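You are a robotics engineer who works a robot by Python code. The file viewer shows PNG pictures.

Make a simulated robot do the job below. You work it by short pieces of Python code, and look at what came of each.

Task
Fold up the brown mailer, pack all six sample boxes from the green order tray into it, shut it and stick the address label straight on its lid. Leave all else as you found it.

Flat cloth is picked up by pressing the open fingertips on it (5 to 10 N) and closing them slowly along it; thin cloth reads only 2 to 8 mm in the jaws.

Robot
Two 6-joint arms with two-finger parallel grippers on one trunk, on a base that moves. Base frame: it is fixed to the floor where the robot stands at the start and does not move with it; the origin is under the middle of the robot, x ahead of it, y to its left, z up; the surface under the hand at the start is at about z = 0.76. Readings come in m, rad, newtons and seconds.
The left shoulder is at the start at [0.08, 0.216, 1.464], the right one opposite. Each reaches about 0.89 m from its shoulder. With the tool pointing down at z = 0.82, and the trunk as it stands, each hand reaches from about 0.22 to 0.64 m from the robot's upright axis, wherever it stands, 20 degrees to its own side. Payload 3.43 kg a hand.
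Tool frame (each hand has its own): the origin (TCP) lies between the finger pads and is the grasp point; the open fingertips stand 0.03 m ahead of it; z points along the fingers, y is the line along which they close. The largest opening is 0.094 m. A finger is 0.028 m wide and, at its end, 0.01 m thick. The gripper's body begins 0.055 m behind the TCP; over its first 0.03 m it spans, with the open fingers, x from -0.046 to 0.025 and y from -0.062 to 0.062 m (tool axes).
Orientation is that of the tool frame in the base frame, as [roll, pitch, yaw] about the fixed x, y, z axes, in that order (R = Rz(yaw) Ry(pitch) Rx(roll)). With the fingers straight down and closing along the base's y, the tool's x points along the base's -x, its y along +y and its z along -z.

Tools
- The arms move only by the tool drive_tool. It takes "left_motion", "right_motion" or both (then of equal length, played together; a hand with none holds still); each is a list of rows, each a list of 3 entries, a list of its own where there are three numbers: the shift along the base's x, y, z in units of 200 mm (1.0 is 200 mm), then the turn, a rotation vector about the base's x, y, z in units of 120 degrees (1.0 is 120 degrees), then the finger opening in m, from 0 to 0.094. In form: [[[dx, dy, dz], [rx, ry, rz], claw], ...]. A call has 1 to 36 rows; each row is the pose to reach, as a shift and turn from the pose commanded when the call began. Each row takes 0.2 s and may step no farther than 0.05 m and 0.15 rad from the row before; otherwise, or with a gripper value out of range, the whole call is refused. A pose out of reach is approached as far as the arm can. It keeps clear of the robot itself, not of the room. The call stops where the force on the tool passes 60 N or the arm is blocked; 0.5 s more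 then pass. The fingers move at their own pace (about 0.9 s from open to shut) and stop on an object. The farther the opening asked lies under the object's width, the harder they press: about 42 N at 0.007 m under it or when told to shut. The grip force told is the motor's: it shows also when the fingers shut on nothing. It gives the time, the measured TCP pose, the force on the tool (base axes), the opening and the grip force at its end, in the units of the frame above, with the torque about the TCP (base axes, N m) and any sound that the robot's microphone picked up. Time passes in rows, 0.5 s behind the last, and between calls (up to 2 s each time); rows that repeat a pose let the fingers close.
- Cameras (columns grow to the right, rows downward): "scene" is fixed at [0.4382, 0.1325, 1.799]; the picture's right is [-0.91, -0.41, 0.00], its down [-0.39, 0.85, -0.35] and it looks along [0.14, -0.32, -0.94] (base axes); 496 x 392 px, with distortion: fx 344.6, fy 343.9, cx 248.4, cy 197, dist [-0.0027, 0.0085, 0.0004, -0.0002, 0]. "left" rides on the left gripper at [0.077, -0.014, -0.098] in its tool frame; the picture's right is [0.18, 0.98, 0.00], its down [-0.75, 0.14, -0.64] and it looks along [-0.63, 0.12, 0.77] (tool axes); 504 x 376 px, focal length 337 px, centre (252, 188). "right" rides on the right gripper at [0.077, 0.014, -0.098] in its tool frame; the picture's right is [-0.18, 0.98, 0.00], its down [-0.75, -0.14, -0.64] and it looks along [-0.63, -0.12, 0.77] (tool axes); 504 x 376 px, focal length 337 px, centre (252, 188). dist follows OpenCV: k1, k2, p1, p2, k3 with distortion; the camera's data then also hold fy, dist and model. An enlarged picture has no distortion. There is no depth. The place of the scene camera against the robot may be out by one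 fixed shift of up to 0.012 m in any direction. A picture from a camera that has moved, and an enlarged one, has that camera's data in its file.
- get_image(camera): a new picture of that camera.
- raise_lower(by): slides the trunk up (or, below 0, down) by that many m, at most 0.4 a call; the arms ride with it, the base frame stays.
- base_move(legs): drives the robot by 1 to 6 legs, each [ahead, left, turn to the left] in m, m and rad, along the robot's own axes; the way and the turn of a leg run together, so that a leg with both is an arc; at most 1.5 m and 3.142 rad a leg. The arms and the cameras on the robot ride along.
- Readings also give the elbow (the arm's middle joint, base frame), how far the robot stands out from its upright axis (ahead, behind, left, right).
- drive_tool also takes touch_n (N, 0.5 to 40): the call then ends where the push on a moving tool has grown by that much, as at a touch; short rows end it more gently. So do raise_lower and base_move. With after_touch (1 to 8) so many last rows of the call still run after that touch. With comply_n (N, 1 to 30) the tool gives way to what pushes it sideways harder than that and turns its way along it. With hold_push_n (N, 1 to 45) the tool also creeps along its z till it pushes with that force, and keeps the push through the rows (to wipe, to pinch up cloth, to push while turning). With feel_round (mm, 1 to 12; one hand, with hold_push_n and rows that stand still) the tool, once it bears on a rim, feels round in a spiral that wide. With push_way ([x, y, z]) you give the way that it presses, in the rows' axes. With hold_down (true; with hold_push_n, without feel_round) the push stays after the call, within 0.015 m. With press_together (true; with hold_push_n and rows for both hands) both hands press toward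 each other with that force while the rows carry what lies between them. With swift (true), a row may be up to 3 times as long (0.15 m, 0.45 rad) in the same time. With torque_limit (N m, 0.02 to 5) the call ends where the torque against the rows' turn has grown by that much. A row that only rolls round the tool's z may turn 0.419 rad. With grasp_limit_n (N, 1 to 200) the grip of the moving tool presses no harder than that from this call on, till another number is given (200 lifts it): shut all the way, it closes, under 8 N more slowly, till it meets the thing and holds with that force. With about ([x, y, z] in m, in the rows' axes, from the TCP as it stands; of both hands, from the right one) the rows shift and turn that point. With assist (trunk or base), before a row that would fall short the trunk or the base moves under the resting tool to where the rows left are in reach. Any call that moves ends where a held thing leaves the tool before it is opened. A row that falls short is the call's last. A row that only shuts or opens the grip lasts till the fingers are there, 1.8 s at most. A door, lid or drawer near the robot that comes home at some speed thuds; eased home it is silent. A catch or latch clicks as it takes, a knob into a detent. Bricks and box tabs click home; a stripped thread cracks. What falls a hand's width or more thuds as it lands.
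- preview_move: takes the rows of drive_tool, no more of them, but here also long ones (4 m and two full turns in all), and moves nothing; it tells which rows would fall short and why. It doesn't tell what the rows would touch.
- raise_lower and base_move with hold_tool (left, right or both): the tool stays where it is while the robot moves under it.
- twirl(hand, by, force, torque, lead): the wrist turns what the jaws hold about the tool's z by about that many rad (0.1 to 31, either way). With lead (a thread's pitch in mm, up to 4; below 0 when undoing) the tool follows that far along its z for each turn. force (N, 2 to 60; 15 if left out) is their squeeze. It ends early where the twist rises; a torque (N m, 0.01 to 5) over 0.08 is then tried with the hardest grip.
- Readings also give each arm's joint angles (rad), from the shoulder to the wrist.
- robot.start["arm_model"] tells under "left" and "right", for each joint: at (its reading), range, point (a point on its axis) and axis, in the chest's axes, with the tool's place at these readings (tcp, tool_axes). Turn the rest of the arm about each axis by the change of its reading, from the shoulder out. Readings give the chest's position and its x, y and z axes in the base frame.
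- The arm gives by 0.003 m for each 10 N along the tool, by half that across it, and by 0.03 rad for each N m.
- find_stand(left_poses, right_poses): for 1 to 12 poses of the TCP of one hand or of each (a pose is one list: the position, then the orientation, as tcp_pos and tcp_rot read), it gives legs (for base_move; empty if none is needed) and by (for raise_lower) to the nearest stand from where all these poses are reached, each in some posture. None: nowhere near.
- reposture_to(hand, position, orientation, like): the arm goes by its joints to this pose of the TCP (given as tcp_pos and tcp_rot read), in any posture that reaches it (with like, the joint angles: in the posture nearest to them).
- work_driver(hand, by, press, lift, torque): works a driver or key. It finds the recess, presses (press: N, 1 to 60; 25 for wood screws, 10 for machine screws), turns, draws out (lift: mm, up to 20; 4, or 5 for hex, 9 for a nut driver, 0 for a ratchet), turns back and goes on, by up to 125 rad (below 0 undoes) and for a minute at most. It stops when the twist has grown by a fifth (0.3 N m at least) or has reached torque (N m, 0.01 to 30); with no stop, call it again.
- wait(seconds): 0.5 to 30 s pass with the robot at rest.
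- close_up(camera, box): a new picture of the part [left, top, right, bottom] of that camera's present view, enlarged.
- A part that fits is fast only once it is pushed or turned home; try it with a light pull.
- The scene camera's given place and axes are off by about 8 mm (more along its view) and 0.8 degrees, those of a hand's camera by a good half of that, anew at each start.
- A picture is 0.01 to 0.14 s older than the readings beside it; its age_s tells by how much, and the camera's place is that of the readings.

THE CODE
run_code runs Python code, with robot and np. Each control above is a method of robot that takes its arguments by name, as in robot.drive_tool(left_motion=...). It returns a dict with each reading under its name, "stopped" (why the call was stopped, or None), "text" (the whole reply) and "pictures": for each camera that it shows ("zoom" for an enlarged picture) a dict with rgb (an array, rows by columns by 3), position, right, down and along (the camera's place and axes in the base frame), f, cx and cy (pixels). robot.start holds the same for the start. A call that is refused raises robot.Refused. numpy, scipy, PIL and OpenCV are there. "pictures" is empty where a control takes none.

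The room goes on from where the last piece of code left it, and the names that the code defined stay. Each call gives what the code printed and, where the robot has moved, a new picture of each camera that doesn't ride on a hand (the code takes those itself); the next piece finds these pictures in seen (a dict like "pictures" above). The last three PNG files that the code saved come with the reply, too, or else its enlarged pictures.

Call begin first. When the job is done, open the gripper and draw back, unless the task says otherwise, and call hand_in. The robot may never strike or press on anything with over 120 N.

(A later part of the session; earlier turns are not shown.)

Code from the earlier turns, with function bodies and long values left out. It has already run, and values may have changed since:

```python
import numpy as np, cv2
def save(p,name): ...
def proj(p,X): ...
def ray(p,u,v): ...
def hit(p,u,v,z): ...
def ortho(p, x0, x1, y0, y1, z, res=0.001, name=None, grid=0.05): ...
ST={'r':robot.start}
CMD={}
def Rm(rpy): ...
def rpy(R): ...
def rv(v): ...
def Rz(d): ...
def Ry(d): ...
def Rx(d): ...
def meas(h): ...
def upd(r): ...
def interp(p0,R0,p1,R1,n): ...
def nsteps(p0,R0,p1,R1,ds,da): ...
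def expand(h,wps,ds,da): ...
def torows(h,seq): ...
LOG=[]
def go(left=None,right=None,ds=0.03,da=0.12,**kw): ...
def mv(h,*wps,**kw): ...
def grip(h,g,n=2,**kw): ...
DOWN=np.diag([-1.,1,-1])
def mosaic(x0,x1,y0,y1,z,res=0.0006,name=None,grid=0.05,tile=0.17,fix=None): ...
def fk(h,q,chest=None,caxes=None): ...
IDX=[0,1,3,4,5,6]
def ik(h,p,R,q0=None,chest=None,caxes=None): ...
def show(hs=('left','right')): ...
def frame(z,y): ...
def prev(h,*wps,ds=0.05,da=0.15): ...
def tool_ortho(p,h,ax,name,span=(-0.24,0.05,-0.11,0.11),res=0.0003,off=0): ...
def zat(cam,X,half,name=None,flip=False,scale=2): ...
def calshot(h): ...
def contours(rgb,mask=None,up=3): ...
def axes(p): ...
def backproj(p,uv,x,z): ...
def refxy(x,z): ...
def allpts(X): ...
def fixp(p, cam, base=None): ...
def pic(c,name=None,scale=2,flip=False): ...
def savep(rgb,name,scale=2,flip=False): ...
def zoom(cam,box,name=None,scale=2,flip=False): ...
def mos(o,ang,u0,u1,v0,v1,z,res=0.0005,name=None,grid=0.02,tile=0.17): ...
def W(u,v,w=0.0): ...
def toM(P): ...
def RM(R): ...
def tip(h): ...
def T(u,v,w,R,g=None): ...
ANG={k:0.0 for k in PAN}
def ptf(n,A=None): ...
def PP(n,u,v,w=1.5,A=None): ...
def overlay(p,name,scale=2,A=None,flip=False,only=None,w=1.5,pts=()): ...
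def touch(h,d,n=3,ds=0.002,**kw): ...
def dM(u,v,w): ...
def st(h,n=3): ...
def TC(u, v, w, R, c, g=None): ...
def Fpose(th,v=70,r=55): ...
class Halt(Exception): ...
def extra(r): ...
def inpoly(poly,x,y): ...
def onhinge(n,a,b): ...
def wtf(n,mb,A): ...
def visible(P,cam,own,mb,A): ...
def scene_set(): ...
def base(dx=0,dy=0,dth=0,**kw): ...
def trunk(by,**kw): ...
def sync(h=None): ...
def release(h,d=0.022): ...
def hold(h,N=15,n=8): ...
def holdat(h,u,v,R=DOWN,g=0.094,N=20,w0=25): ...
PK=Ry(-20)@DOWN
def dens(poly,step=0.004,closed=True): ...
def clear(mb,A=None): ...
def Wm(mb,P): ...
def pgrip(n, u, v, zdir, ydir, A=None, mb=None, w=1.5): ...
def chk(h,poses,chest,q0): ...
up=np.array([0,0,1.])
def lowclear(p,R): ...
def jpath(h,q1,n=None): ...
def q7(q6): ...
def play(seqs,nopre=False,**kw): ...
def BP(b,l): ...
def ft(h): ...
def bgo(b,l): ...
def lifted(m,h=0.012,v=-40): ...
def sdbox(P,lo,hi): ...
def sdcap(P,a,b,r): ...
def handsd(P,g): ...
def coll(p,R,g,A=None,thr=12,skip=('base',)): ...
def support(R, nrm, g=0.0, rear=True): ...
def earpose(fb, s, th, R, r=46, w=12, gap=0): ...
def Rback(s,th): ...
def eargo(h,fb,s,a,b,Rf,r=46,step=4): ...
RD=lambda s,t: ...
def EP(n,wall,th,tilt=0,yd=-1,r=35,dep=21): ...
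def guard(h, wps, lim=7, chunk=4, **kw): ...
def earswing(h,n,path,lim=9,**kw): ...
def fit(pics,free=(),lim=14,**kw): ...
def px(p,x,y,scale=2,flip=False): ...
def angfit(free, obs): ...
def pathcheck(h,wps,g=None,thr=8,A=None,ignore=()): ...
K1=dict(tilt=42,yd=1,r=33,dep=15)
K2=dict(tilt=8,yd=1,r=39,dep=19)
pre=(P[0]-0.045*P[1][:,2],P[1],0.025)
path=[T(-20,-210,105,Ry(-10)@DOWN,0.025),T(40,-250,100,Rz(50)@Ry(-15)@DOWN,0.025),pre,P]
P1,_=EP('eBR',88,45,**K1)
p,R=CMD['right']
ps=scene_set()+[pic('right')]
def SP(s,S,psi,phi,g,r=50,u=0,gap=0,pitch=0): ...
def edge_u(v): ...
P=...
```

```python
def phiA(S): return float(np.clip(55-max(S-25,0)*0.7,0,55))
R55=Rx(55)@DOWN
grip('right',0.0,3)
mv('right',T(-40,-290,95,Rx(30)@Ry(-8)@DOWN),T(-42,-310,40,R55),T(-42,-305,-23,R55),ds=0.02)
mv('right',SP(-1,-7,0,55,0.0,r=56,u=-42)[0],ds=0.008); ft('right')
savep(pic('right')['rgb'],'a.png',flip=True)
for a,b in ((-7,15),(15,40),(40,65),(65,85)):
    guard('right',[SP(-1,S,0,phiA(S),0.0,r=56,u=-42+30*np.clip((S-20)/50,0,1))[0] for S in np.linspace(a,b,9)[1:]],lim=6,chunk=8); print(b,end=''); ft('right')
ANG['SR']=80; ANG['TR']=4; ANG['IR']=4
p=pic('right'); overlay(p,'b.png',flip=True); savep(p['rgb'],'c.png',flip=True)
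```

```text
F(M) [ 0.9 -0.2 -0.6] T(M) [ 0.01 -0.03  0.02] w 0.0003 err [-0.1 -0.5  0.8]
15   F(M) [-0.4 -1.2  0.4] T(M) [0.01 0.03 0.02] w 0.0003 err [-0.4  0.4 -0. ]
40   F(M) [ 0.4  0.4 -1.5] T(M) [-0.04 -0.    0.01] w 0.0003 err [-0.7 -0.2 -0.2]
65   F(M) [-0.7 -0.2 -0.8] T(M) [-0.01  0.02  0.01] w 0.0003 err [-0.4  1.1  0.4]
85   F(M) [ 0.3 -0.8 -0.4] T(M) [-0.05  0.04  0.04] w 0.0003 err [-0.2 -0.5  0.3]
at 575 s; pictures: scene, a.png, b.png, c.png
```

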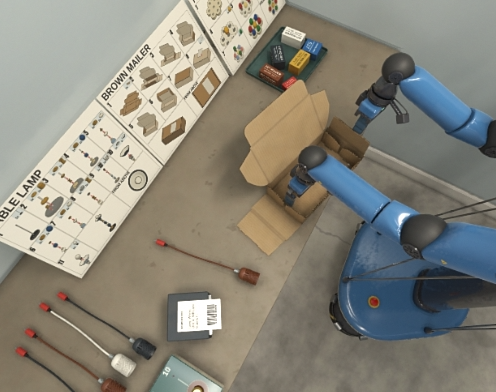

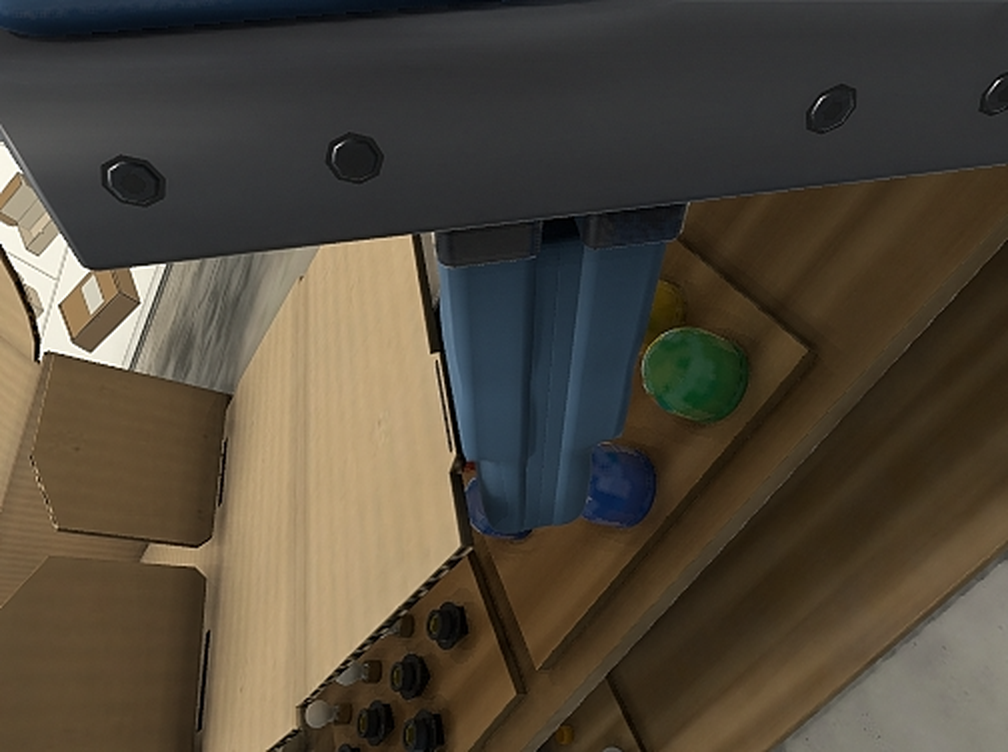

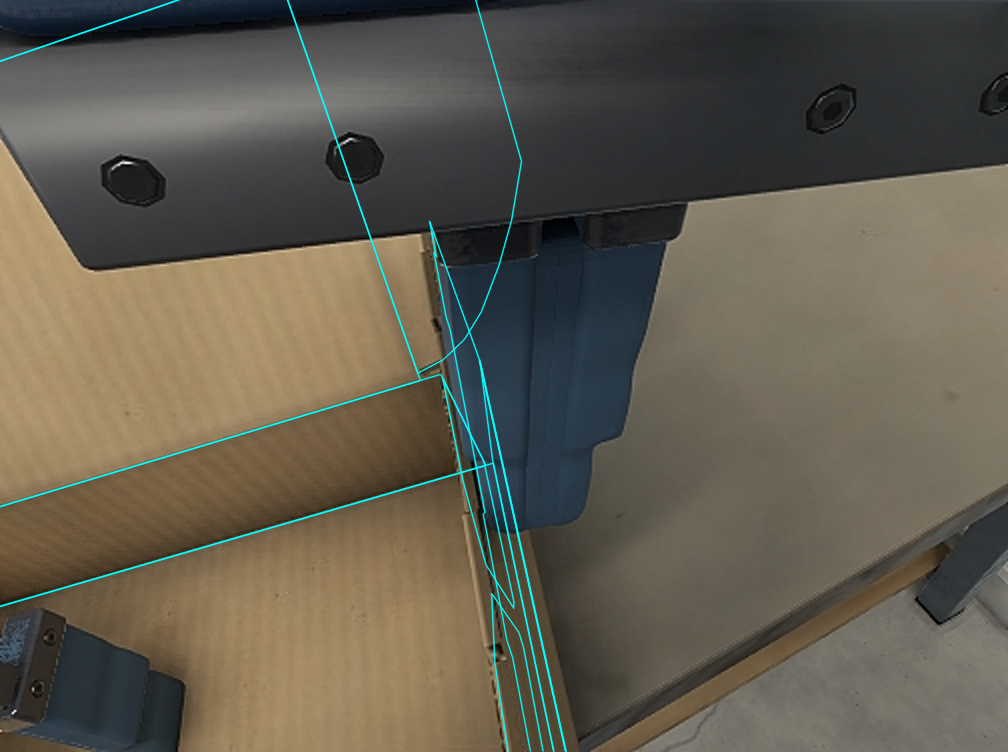

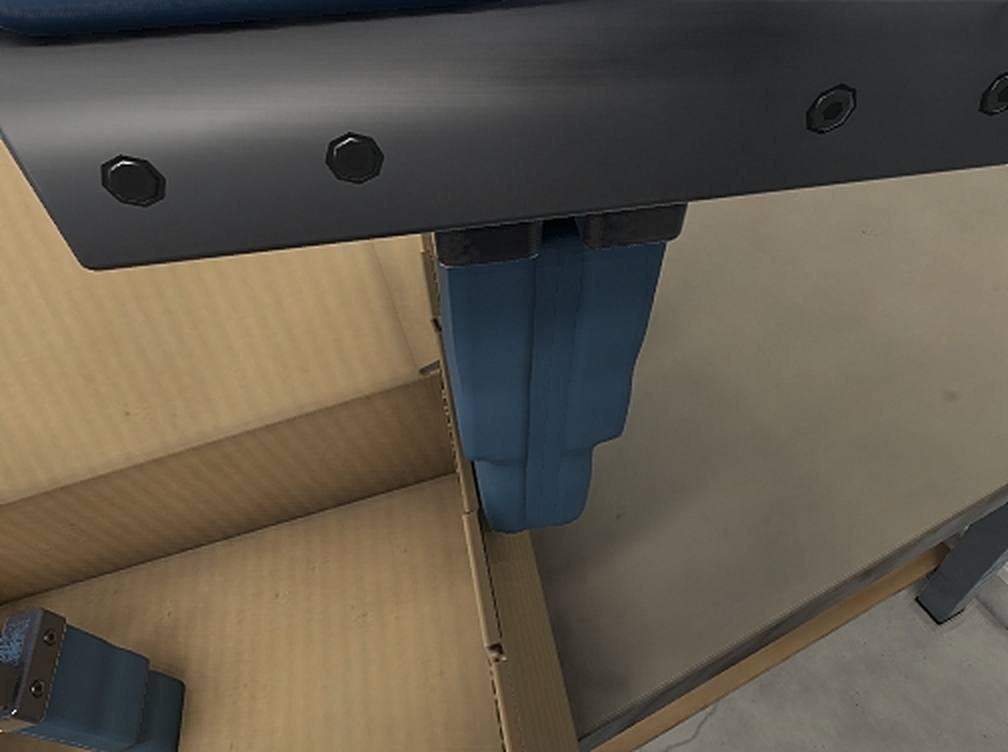

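```python
mv('right',*[SP(-1,S,0,20,0.0,r=56,u=-10)[0] for S in (75,65,55,48)],ds=0.008)
P=SP(-1,50,0,20,0.07,r=52,u=0)[0]
mv('right',(P[0],P[1],0.0)); grip('right',0.07,4)
ANG.update(SR=56,TR=0,IR=0); p=pic('right'); fit([p]+scene_set(),['SR','IR'],pose=False); overlay(p,'a.png',flip=True)
def rollgo(h,s,path,lim=9):
    wps=[]
    for a,b in zip(path[:-1],path[1:]):
        a=np.array(a,float); b=np.array(b,float); k=int(max(abs(b[0]-a[0])/3,abs(b[1]-a[1])/5))+1
        for i in range(1,k+1):
            S,psi,phi,g,r=a+(b-a)*i/k; wps.append(SP(s,S,psi,phi,g,r=r)[0])
    guard(h,wps,lim=lim,chunk=5); print(path[-1],end=''); ft(h)
rollgo('right',-1,[(50,0,20,0.07,52),(90,0,12,0.07,52),(90,30,8,0.07,52)])
ANG.update(SR=90,TR=16,IR=14); p=pic('right'); overlay(p,'b.png',flip=True)
rollgo('right',-1,[(90,30,8,0.07,52),(90,80,0,0.07,50)])
ANG.update(SR=90,TR=44,IR=36); p=pic('right'); overlay(p,'c.png',flip=True)
```

```text
fit o [ 0.4323 -0.3557] ang -19.71 {'SR': 53.0, 'IR': -1.9}
(90, 30, 8, 0.07, 52)   F(M) [ 0.3 -1.7  0.8] T(M) [-0.04 -0.04  0.01] w 0.07 err [-0.5  0.  -0.2]
(90, 80, 0, 0.07, 50)   F(M) [-1.3  1.8  3. ] T(M) [0.11 0.02 0.  ] w 0.0702 err [-0.3  0.6  0.7]
at 590 s; pictures: scene, a.png, b.png, c.png
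```

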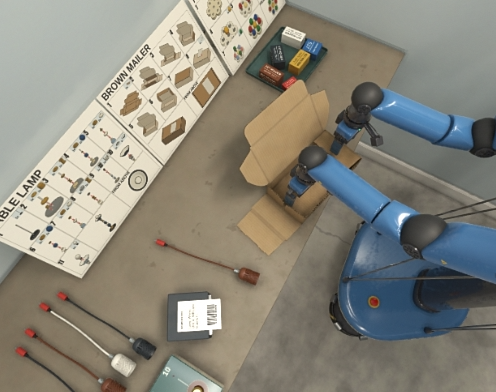

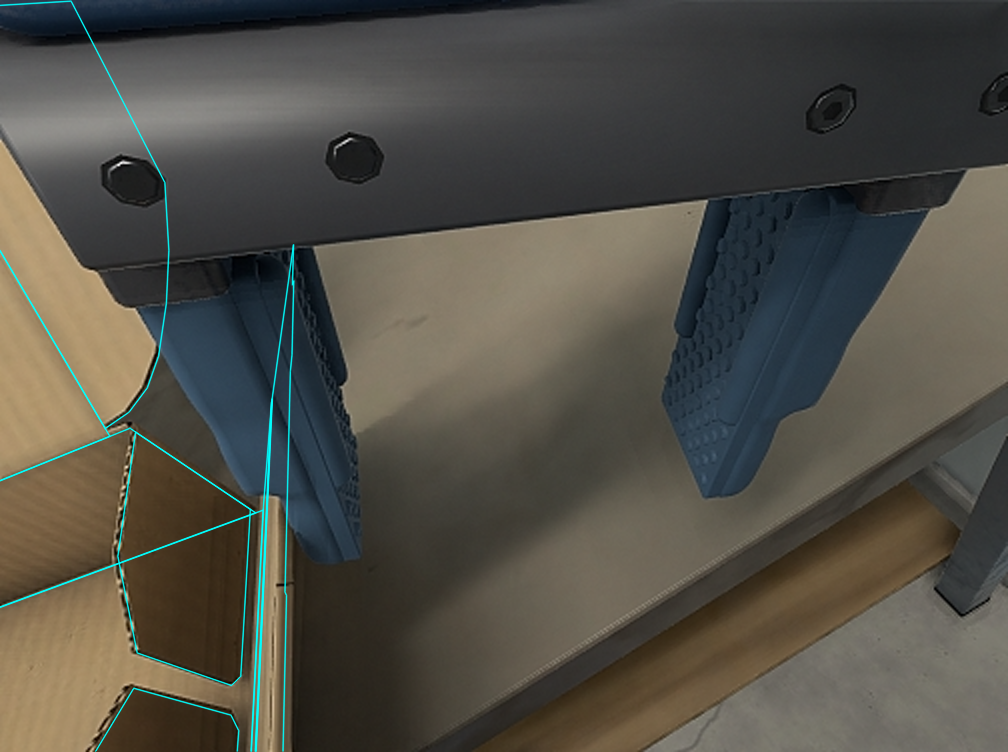

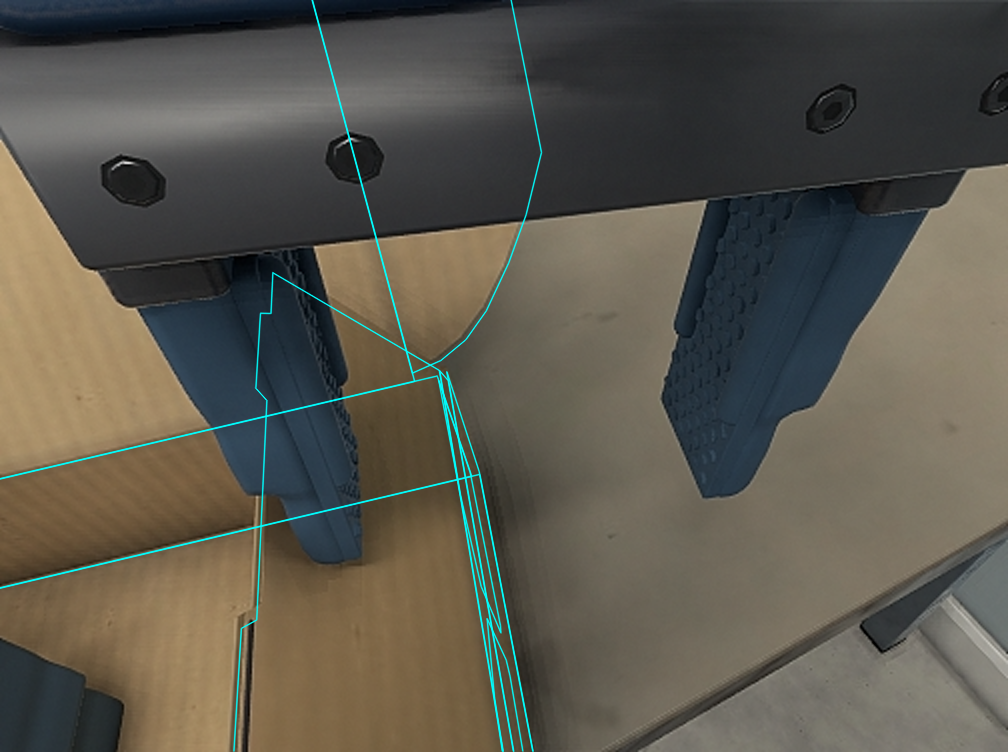

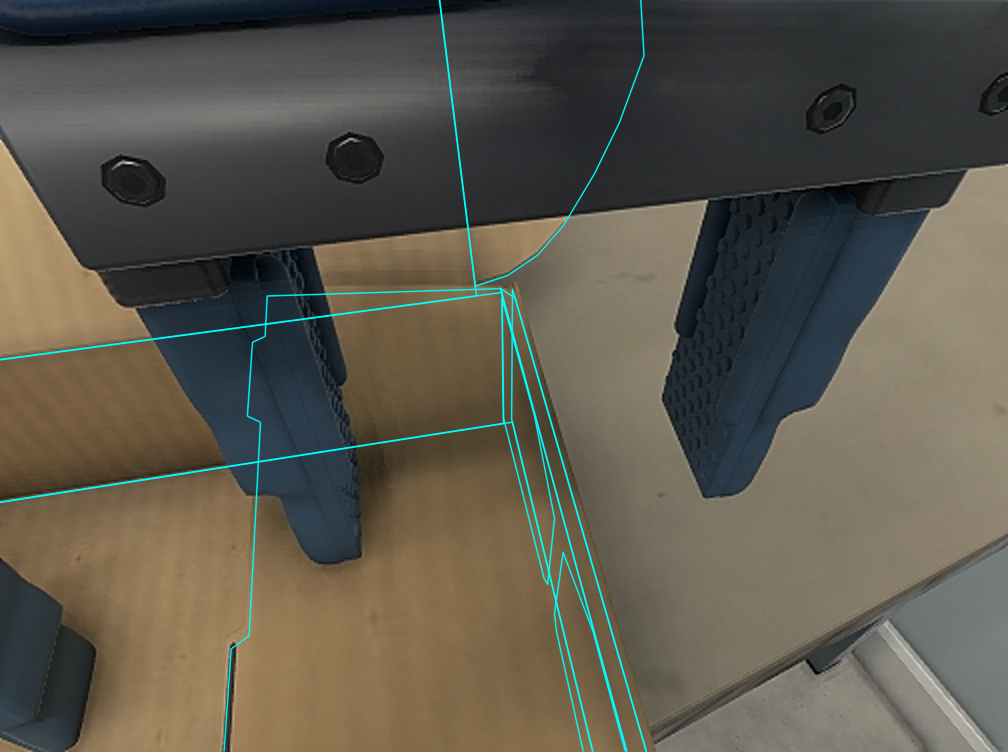

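```python
rollgo('right',-1,[(90,80,0,0.07,50),(90,110,0,0.07,48)])
ANG.update(SR=90,TR=60,IR=50); p=pic('right'); overlay(p,'a.png',flip=True)
def gfor(psi,r=48,vb=146):
    t=np.radians(psi); return (vb-(132.5-r*np.sin(t)-1.5*abs(np.cos(t))))/1000
def roll2(h,s,psis,lim=12,r=48,vb=146):
    for psi in psis:
        P=SP(s,90,psi,0,gfor(psi,r,vb),r=r)[0]
        play({h:[P,P]}); F=np.linalg.norm(ST['r'][h+'_force']); print(psi,end=''); ft(h)
        for l in extra(ST['r']): print('   >',l)
        if F>lim: raise Halt('force')
P=SP(-1,90,115,0,0.064,r=48)[0]; play({'right':[P,P]})
roll2('right',-1,[122,131,139,146])
ANG.update(SR=90,TR=80,IR=66); p=pic('right'); overlay(p,'b.png',flip=True); savep(p['rgb'],'c.png',flip=True)
```

```text
(90, 110, 0, 0.07, 48)   F(M) [-0.2 -0.4  2.3] T(M) [0.06 0.   0.  ] w 0.0701 err [-0.5  1.   0.2]
122   F(M) [0.4 1.1 1.4] T(M) [0.08 0.03 0.05] w 0.0552 err [-0.2  0.1 -0.4]
131   F(M) [-0.4  1.   2.7] T(M) [ 0.14 -0.01  0.03] w 0.0506 err [ 1.5  0.7 -0.1]
139   F(M) [0.9 1.9 2.4] T(M) [0.08 0.01 0.01] w 0.0468 err [0.4 0.3 0.7]
146   F(M) [-0.2  2.5  0.2] T(M) [ 0.09 -0.04  0.03] w 0.0421 err [-0.2  1.6 -0.2]
at 596 s; pictures: scene, a.png, b.png, c.png
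```

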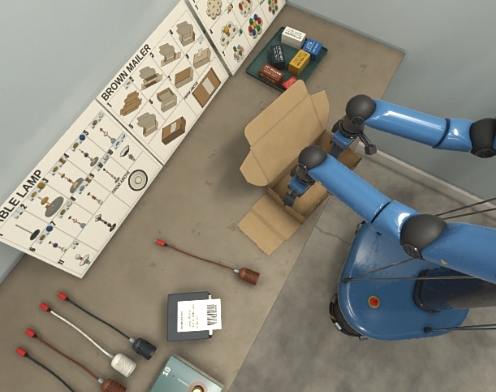

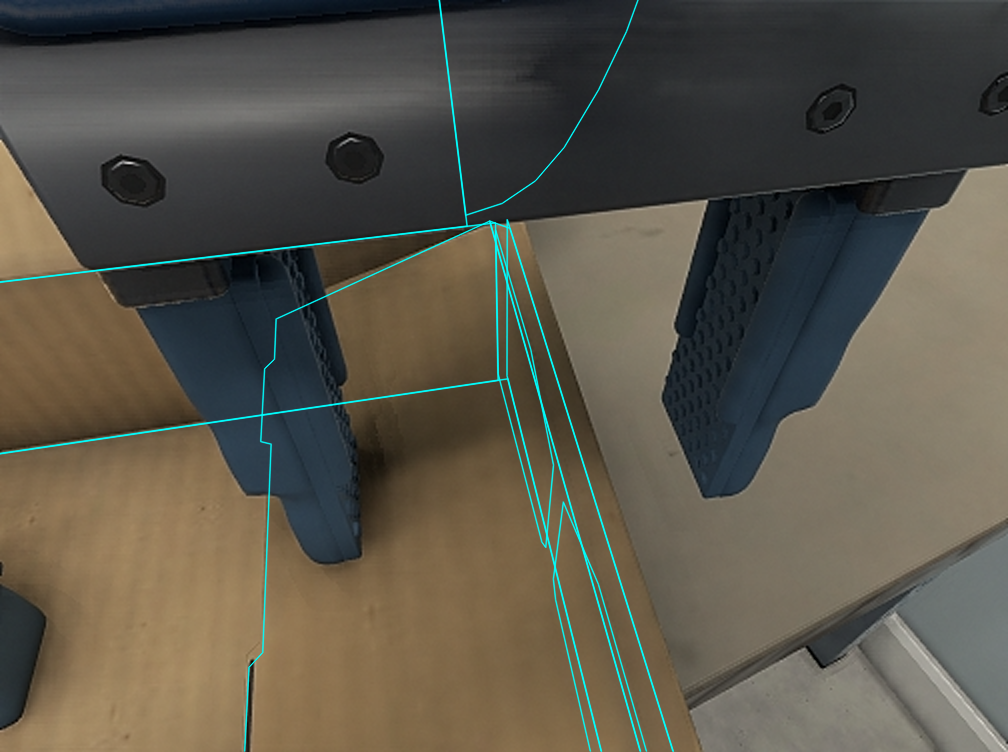

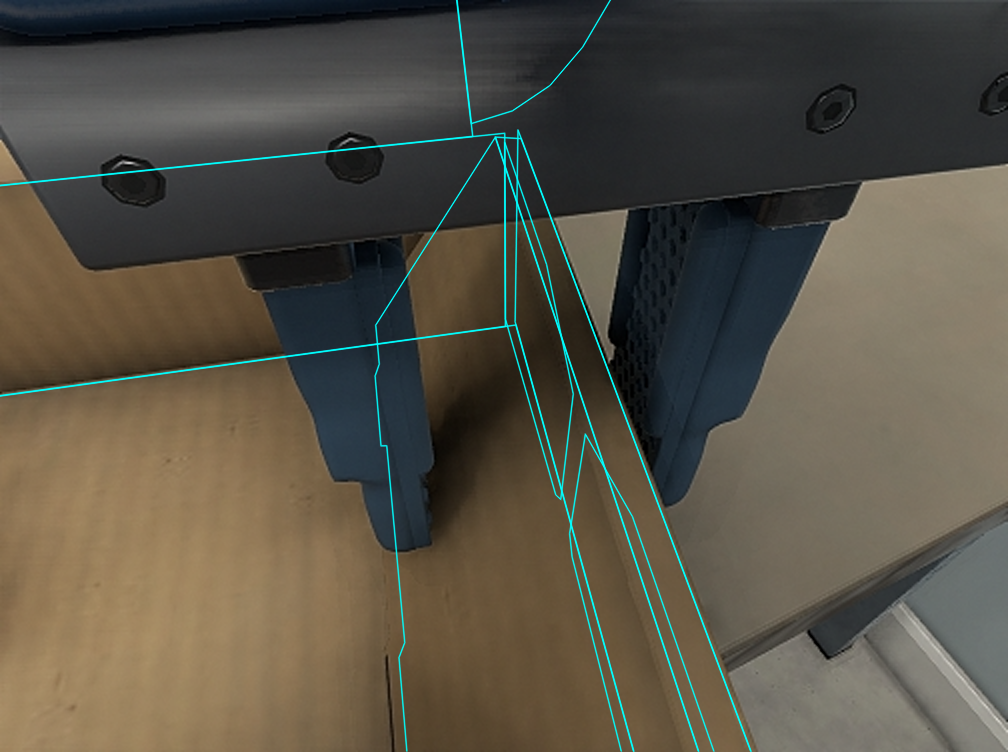

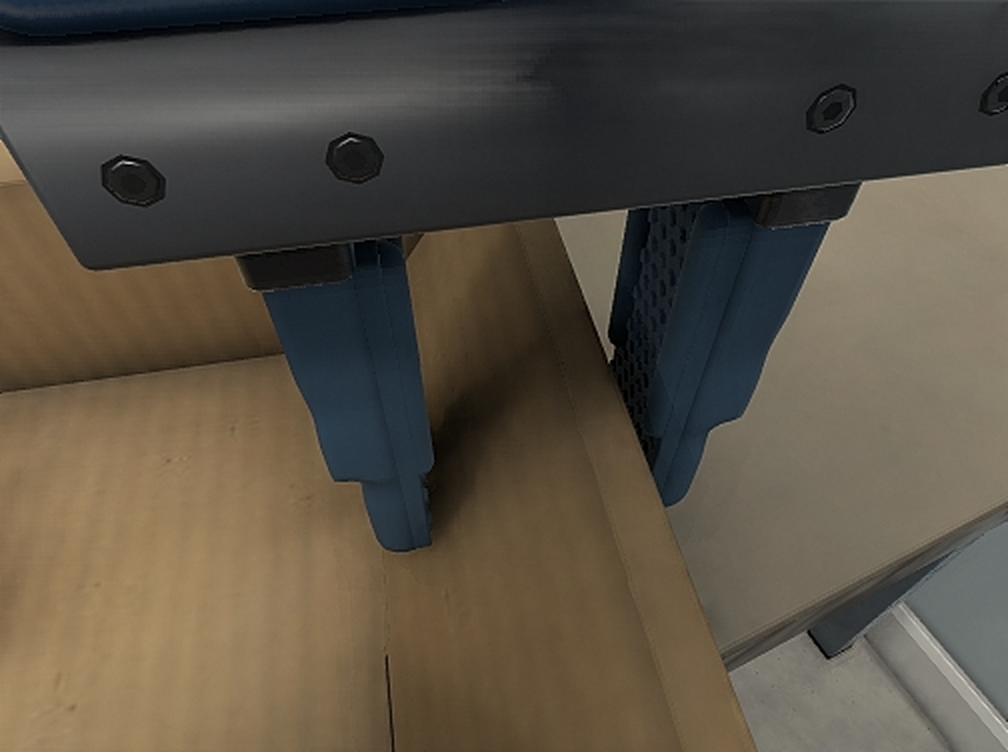

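```python
roll2('right',-1,[153,159,164,169,174],lim=14,r=52,vb=145.5)
p=pic('right'); savep(p['rgb'],'a.png',flip=True); print(ST['r']['right_grasp_force'])
zat('scene',W(0,-130,30),40,'b.png')
```

```text
153   F(M) [0.1 2.5 1.5] T(M) [ 0.06 -0.02  0.01] w 0.0465 err [ 0.4  0.8 -1.1]
159   F(M) [0.7 1.6 2.2] T(M) [ 0.08 -0.05 -0.01] w 0.0334 err [0.4 0.7 0.6]
164   F(M) [-1.   4.4  4.6] T(M) [ 0.23  0.01 -0.01] w 0.0295 err [0.6 2.  2.5]
169   F(M) [-2.8  8.7  9.9] T(M) [0.62 0.03 0.17] w 0.0268 err [0.8 4.2 3.8]
174   F(M) [-2.8 10.4 10.4] T(M) [ 0.96  0.11 -0.1 ] w 0.0233 err [1.2 4.7 5. ]
Traceback (most recent call last):
  File "code72", line 2, in <module>
    roll2('right',-1,[153,159,164,169,174],lim=14,r=52,vb=145.5)
    ~~~~~^^^^^^^^^^^^^^^^^^^^^^^^^^^^^^^^^^^^^^^^^^^^^^^^^^^^^^^
  File "code71", line 11, in roll2
    if F>lim: raise Halt('force')
              ^^^^^^^^^^^^^^^^^^^
Halt: force
at 601 s; pictures: scene
```

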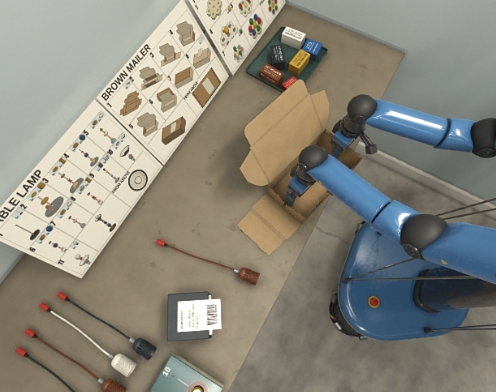

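```python
p=pic('right'); savep(p['rgb'],'a.png',flip=True); print(ST['r']['right_grasp_force'],ST['r']['left_force'])
zat('scene',W(0,-130,30),40,'b.png')
ANG.update(SR=90,TR=90,IR=75)
z=zat('right',W(-39,-122,3),60); overlay(z,'c.png',flip=True)
```

```text
22.1 [0.6, -0.6, 18.2]
at 601 s; pictures: a.png, b.png, c.png
```

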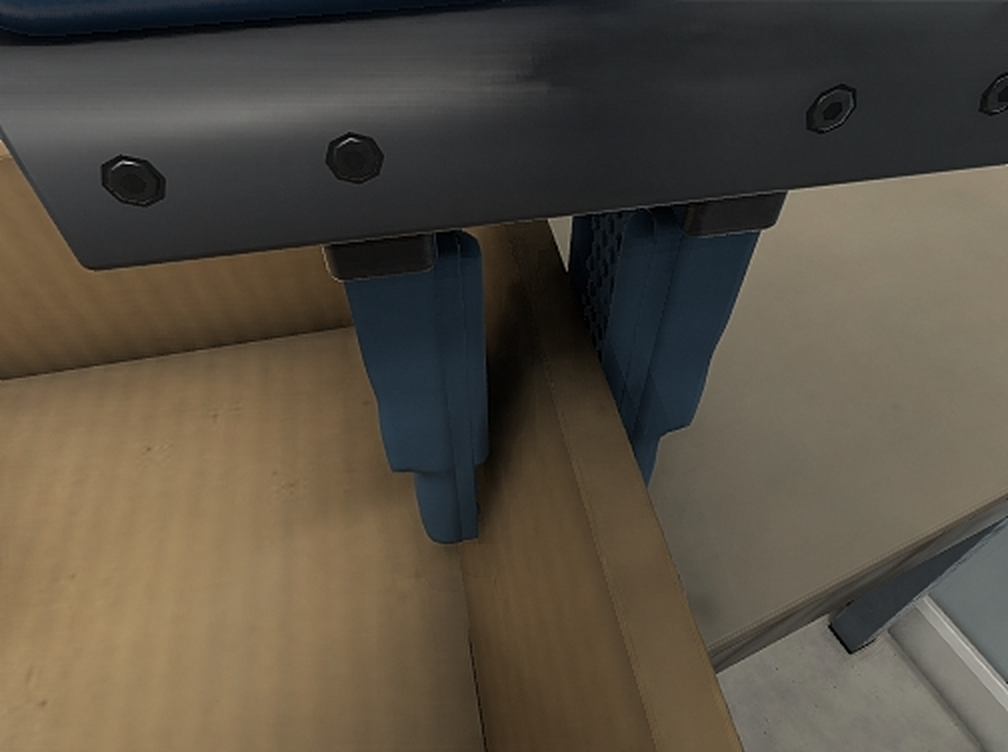

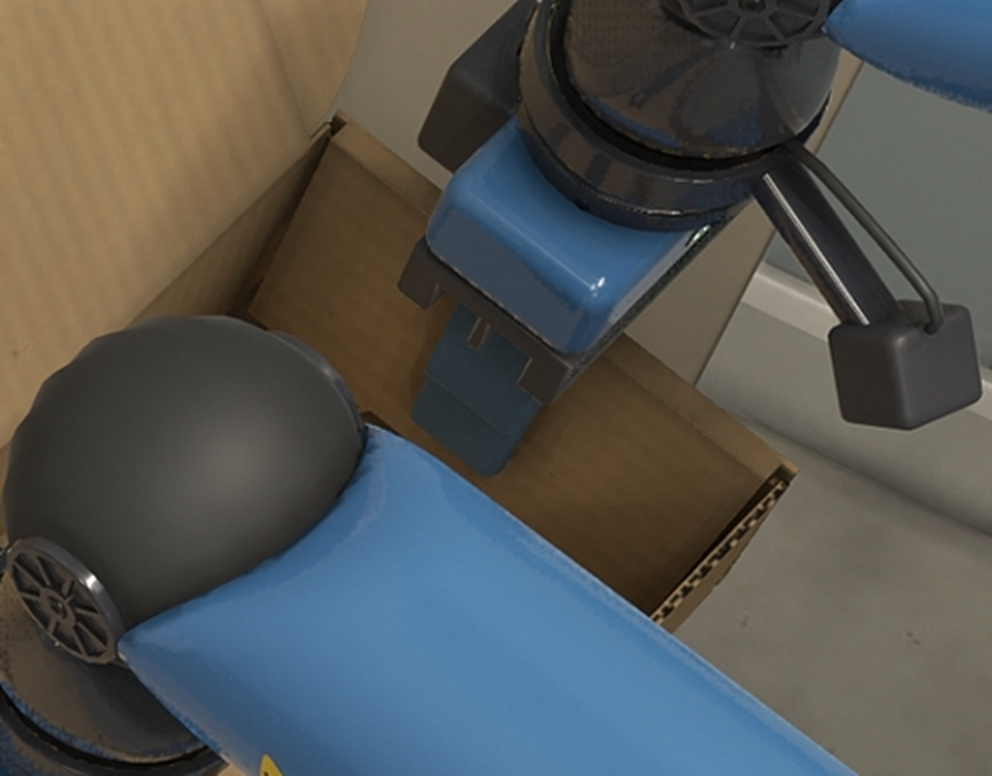

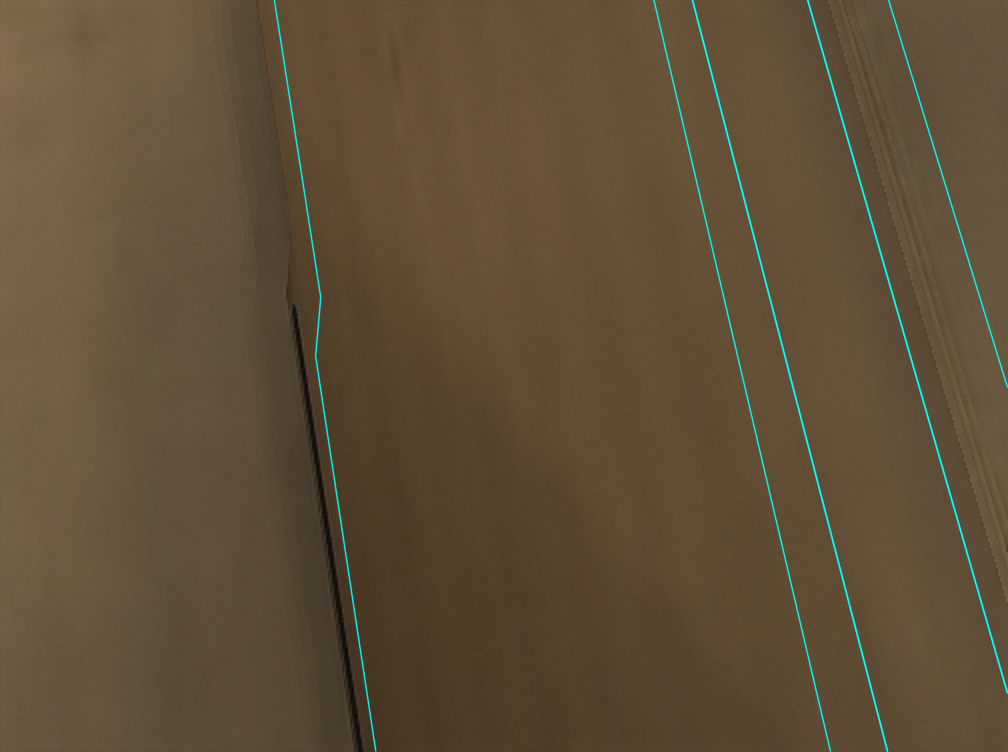

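```python
p,R=CMD['right']
mv('right',(p+dM(0,0,4.5),R),ds=0.002); ft('right'); print(ST['r']['right_grasp_force'])
p,R=CMD['right']
r=play({'right':[(p+dM(0,-1,1),R,0.012)]*3},grasp_limit_n=45); ft('right'); print(r['right_grasp_force'],extra(r))
p=pic('right'); savep(p['rgb'],'a.png',flip=True)
```

```text
F(M) [2.8 9.3 0.9] T(M) [ 0.82 -0.01 -0.02] w 0.0222 err [0.8 4.2 1.2]
16.5
   F(M) [0.4 5.7 2.2] T(M) [ 0.76 -0.12  0.  ] w 0.0163 err [1.  2.  0.7]
18.1 []
at 603 s; pictures: scene, a.png
```

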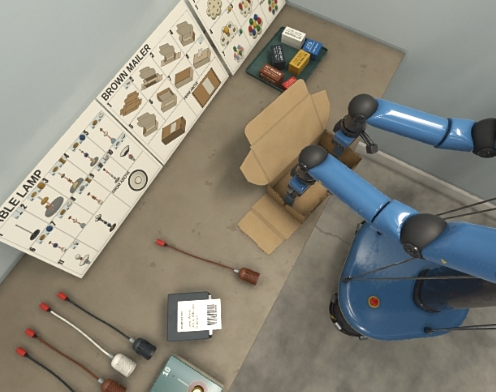

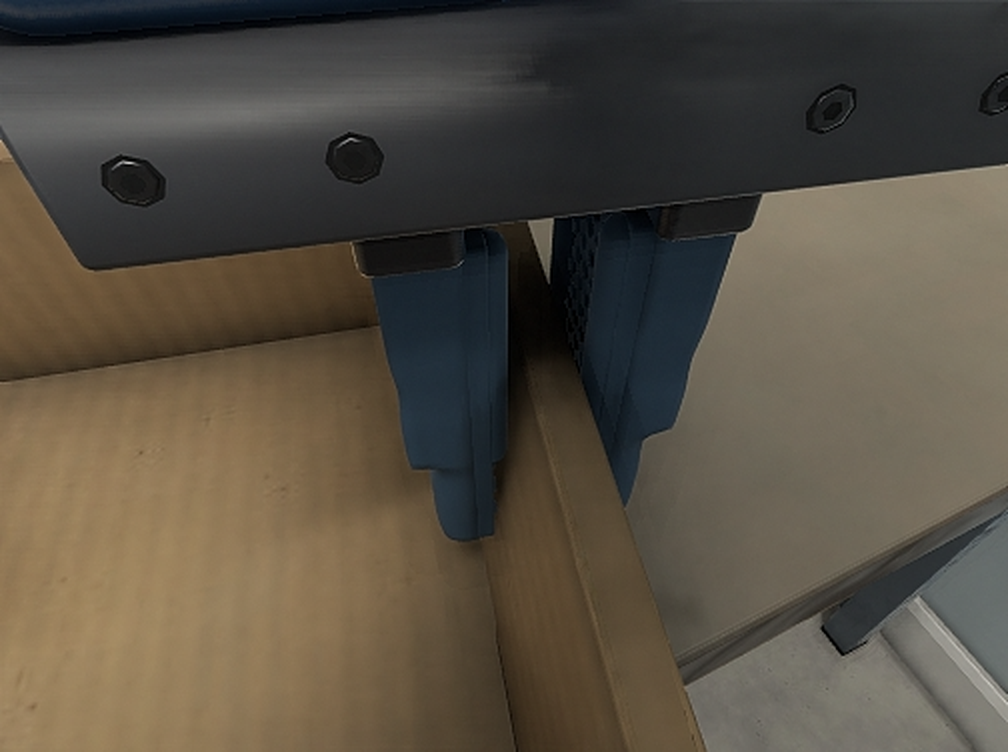

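```python
z=zat('right',W(-39,-128,3),60,'a.png',flip=True)
print(np.round(toM(tip('right')),1))
r=play({'right':[T(0,-135,24,DOWN,0.022)]*2}); ft('right')
mv('right',T(0,-135,9,DOWN,0.022),ds=0.003); ft('right'); print(ST['r']['right_grasp_force'])
r=play({'right':[T(0,-136,11,DOWN,0.0)]*4},grasp_limit_n=45); ft('right'); print(r['right_grasp_force'],extra(r))
p=pic('right'); savep(p['rgb'],'b.png',flip=True)
z=zat('right',W(-39,-128,3),60,'c.png',flip=True)
```

```text
[   1.1 -134.3   24.6]
   F(M) [0.3 1.7 1.1] T(M) [ 0.04 -0.01 -0.01] w 0.0228 err [-1.1 -0.1 -1.3]
   F(M) [-1.5  3.2  6.6] T(M) [ 0.18 -0.01 -0.02] w 0.0229 err [-0.5  1.6  2. ]
2.6
   F(M) [ 0.5 -0.4  3.2] T(M) [ 0.02 -0.08  0.02] w 0.0127 err [ 1.1 -0.2  0.8]
41.7 []
at 606 s; pictures: scene, a.png, b.png, c.png
```

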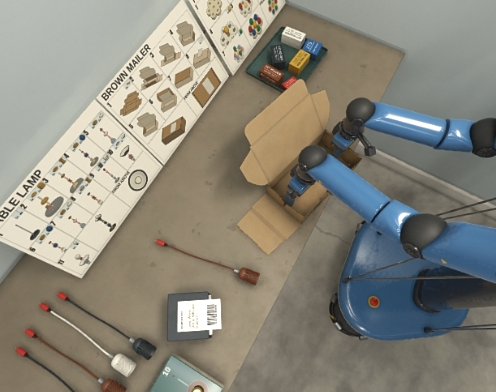

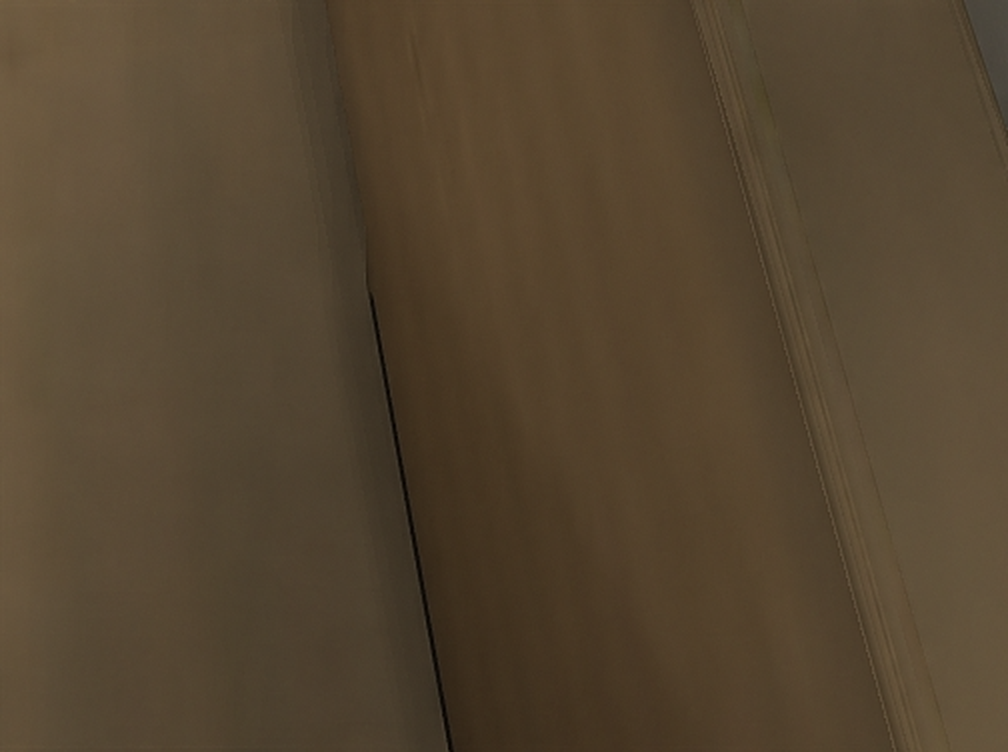

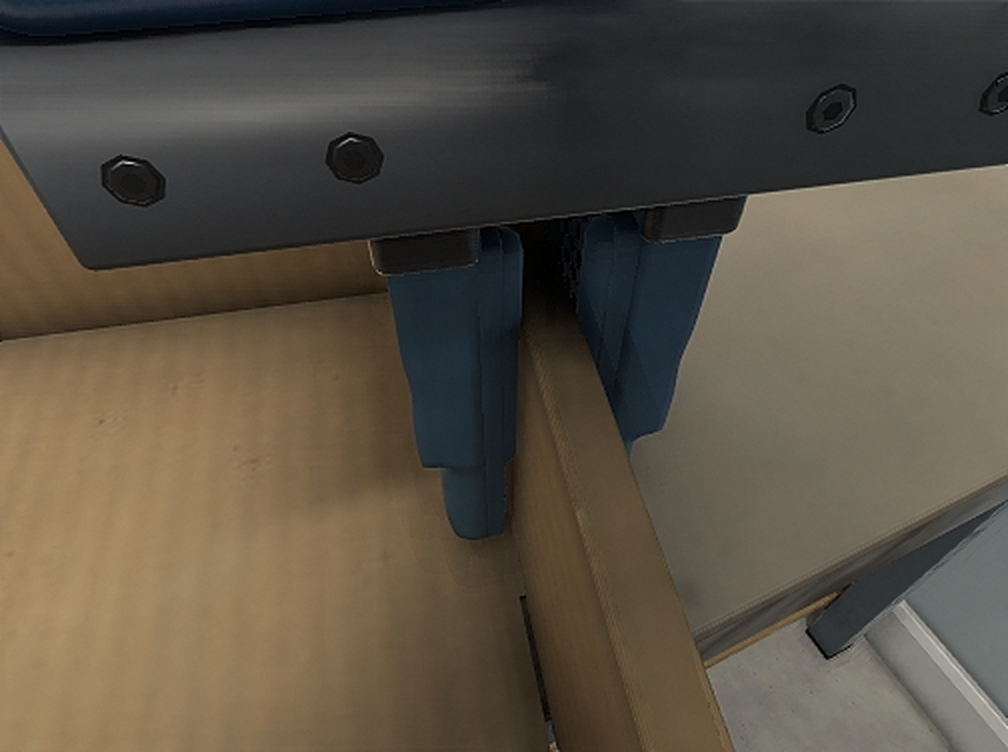

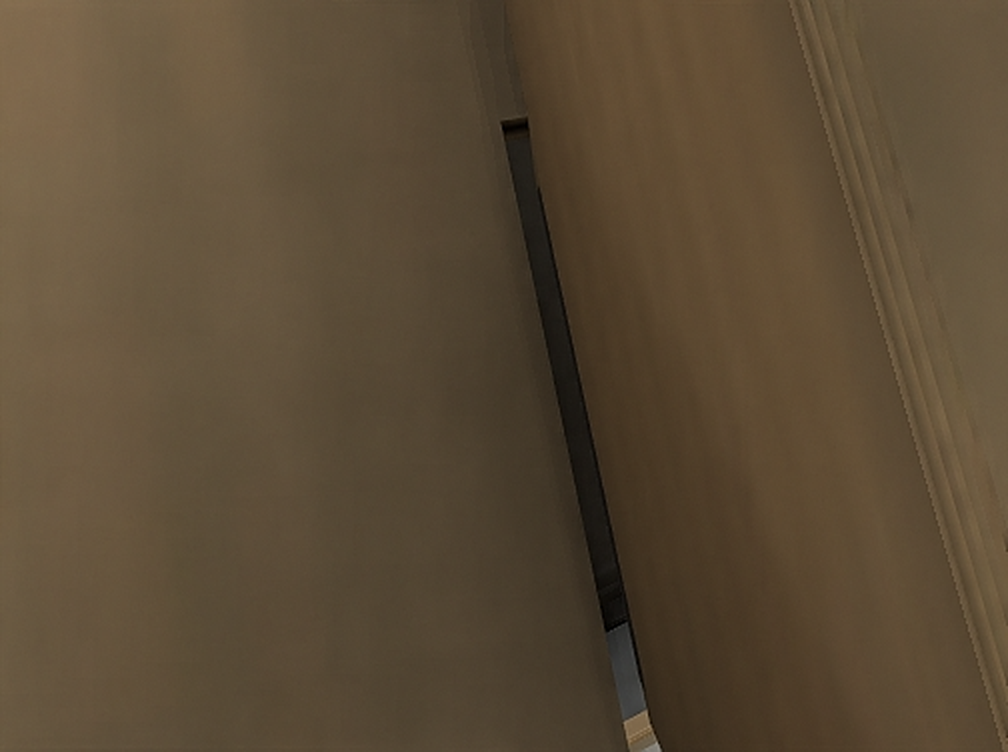

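```python
for t in LOG[-14:]:
    for l in t.split('\n'):
        if 'click' in l or 'sound' in l or 'hear' in l: print(l)
print(LOG[-1])
r=grip('right',0.022,3); ft('right'); print(r['right_grasp_force'],extra(r))
z=zat('right',W(-39,-128,3),60,'a.png',flip=True)
r=grip('right',0.04,3); ft('right'); print(r['right_grasp_force'],extra(r))
p=pic('right'); savep(p['rgb'],'b.png',flip=True)
```

```text
time: 605.7
left_tcp_pos: [0.452, -0.301, 0.7938]
left_tcp_rot: [-3.14, 0.004, 2.787]
left_force: [-3.2, 0.3, 18.8]
left_mean force: [-2.87, 0.16, 19.83]
left_still pressing with: 20
left_ft_torque: [0.09, 0.11, -0.08]
left_gripper_width: 0.0938
left_grasp_force: 0.0
left_joint angles: [-0.4, 0.49, 0.0, 0.908, 0.0, -1.398, 0.047]
left_elbow: [0.173, -0.1795, 1.0873]
right_tcp_pos: [0.3874, -0.4843, 0.8018]
right_tcp_rot: [-3.141, 0.003, 2.796]
right_force: [0.3, -0.5, 3.2]
right_mean force: [0.8, 0.86, 3.79]
right_ft_torque: [-0.01, -0.08, 0.02]
right_gripper_width: 0.0127
right_grasp_force: 41.7
right_joint angles: [-0.122, 0.145, 0.0, 1.445, -0.002, -1.592, 0.466]
right_elbow: [0.0729, -0.5211, 1.0372]
right joints allow a turn about the tool's z of: [2.443, -3.316]
trunk travel left (down, up): [-0.721, 0.119]
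robot x, y, heading: [-0.096, -0.3161, -0.002]
stands out: [0.598, 0.402, 0.331, 0.344]
chest position: [-0.0995, -0.3159, 1.389]
chest axes: [[1.0, -0.0015, 0.0023], [0.0015, 1.0, -0.0001], [-0.0023, 0.0001, 1.0]]
stops so far: 1, the hardest at 70 N
   F(M) [ 0.3 -0.1  0.9] T(M) [0.   0.   0.02] w 0.0214 err [ 0.   0.5 -0.2]
0.0 []
   F(M) [-0.1 -0.3  0.4] T(M) [ 0.    0.   -0.01] w 0.0394 err [-0.1  0.3 -0.2]
0.0 []
at 608 s; pictures: scene, a.png, b.png
```

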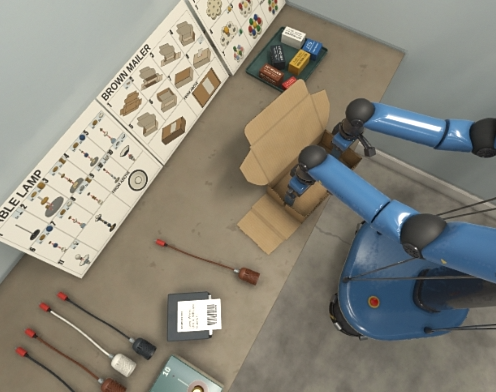

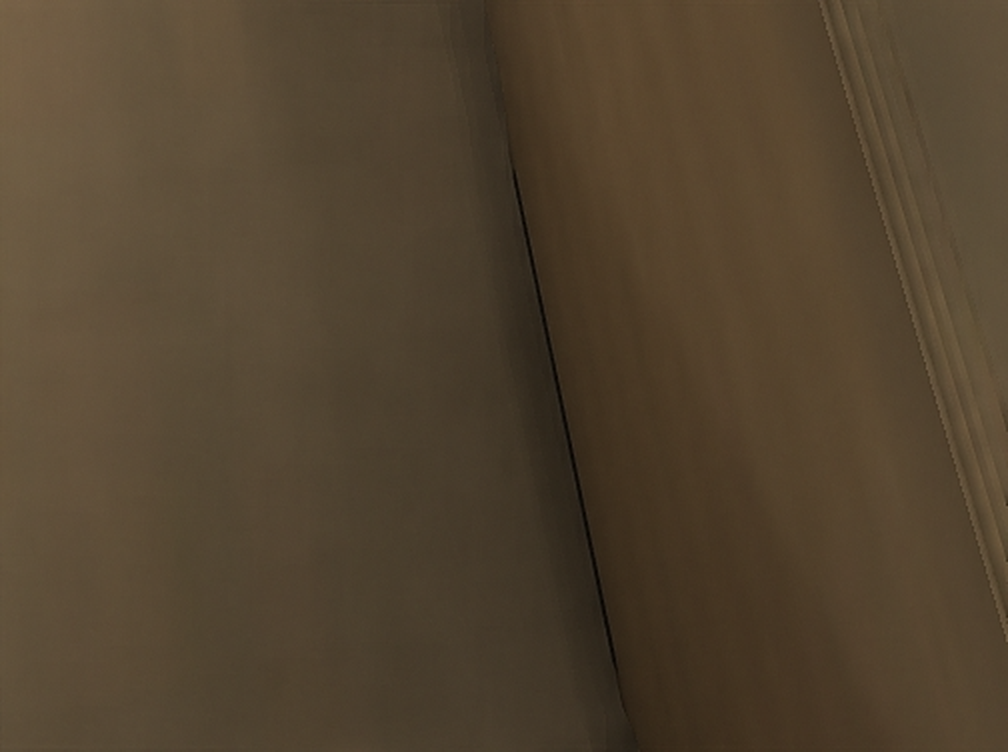

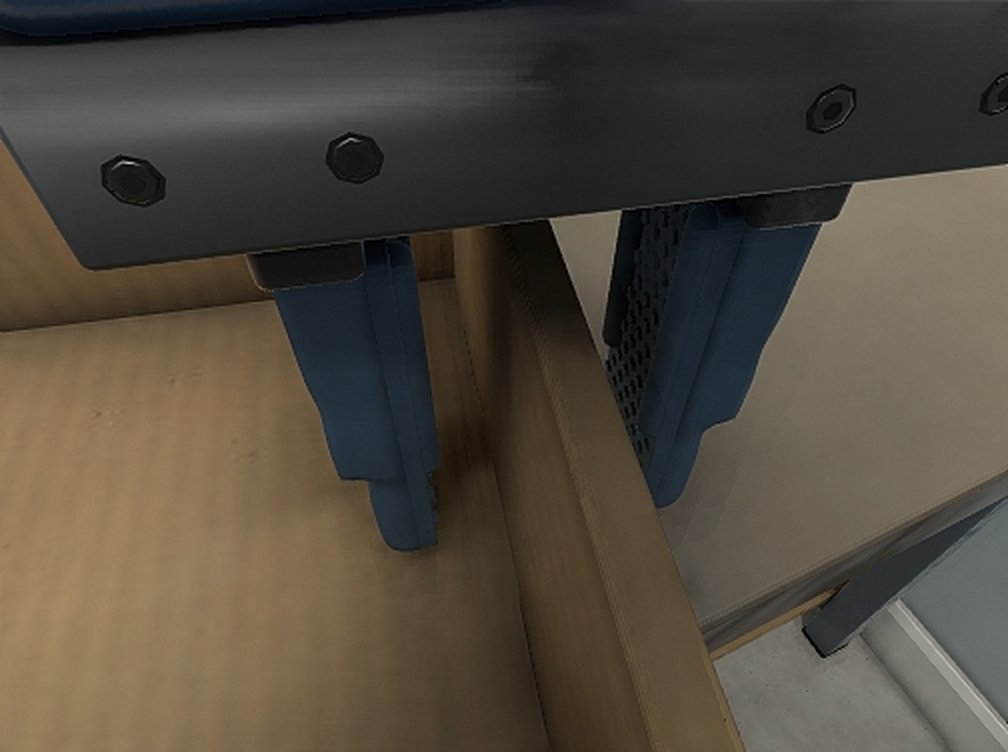

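```python
mv('right',T(0,-136,95,DOWN),T(-60,-290,110,PK),ds=0.02)
release('left'); mv('left',T(0,60,100,DOWN))
ANG.update(SR=90,TR=90,IR=90)
Rv=Rx(-25)@Rz(-90)@DOWN
path=[T(0,40,105,Rz(-90)@DOWN,0.094),T(0,-10,105,Rv),T(0,-30,62,Rv)]
pathcheck('left',path,g=0.094)
```

```text
at 614 s; pictures: scene
```

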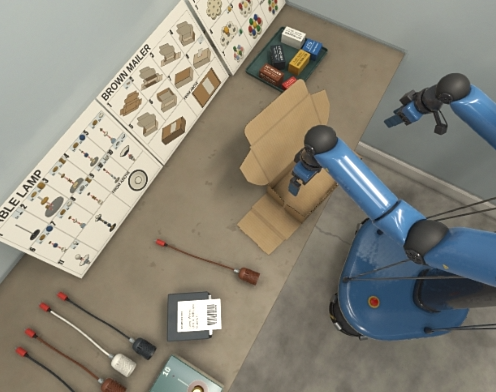

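```python
mv('left',*path)
p=pic('left'); print(toM(p['position'])); overlay(p,'a.png',flip=True)
zat('left',W(-39,-131,3),45,'b.png',flip=True); zat('left',W(39,-131,3),45,'c.png',flip=True)
```

```text
[-11.41454956  89.10312046 146.03687573]
at 618 s; pictures: scene, a.png, b.png, c.png
```

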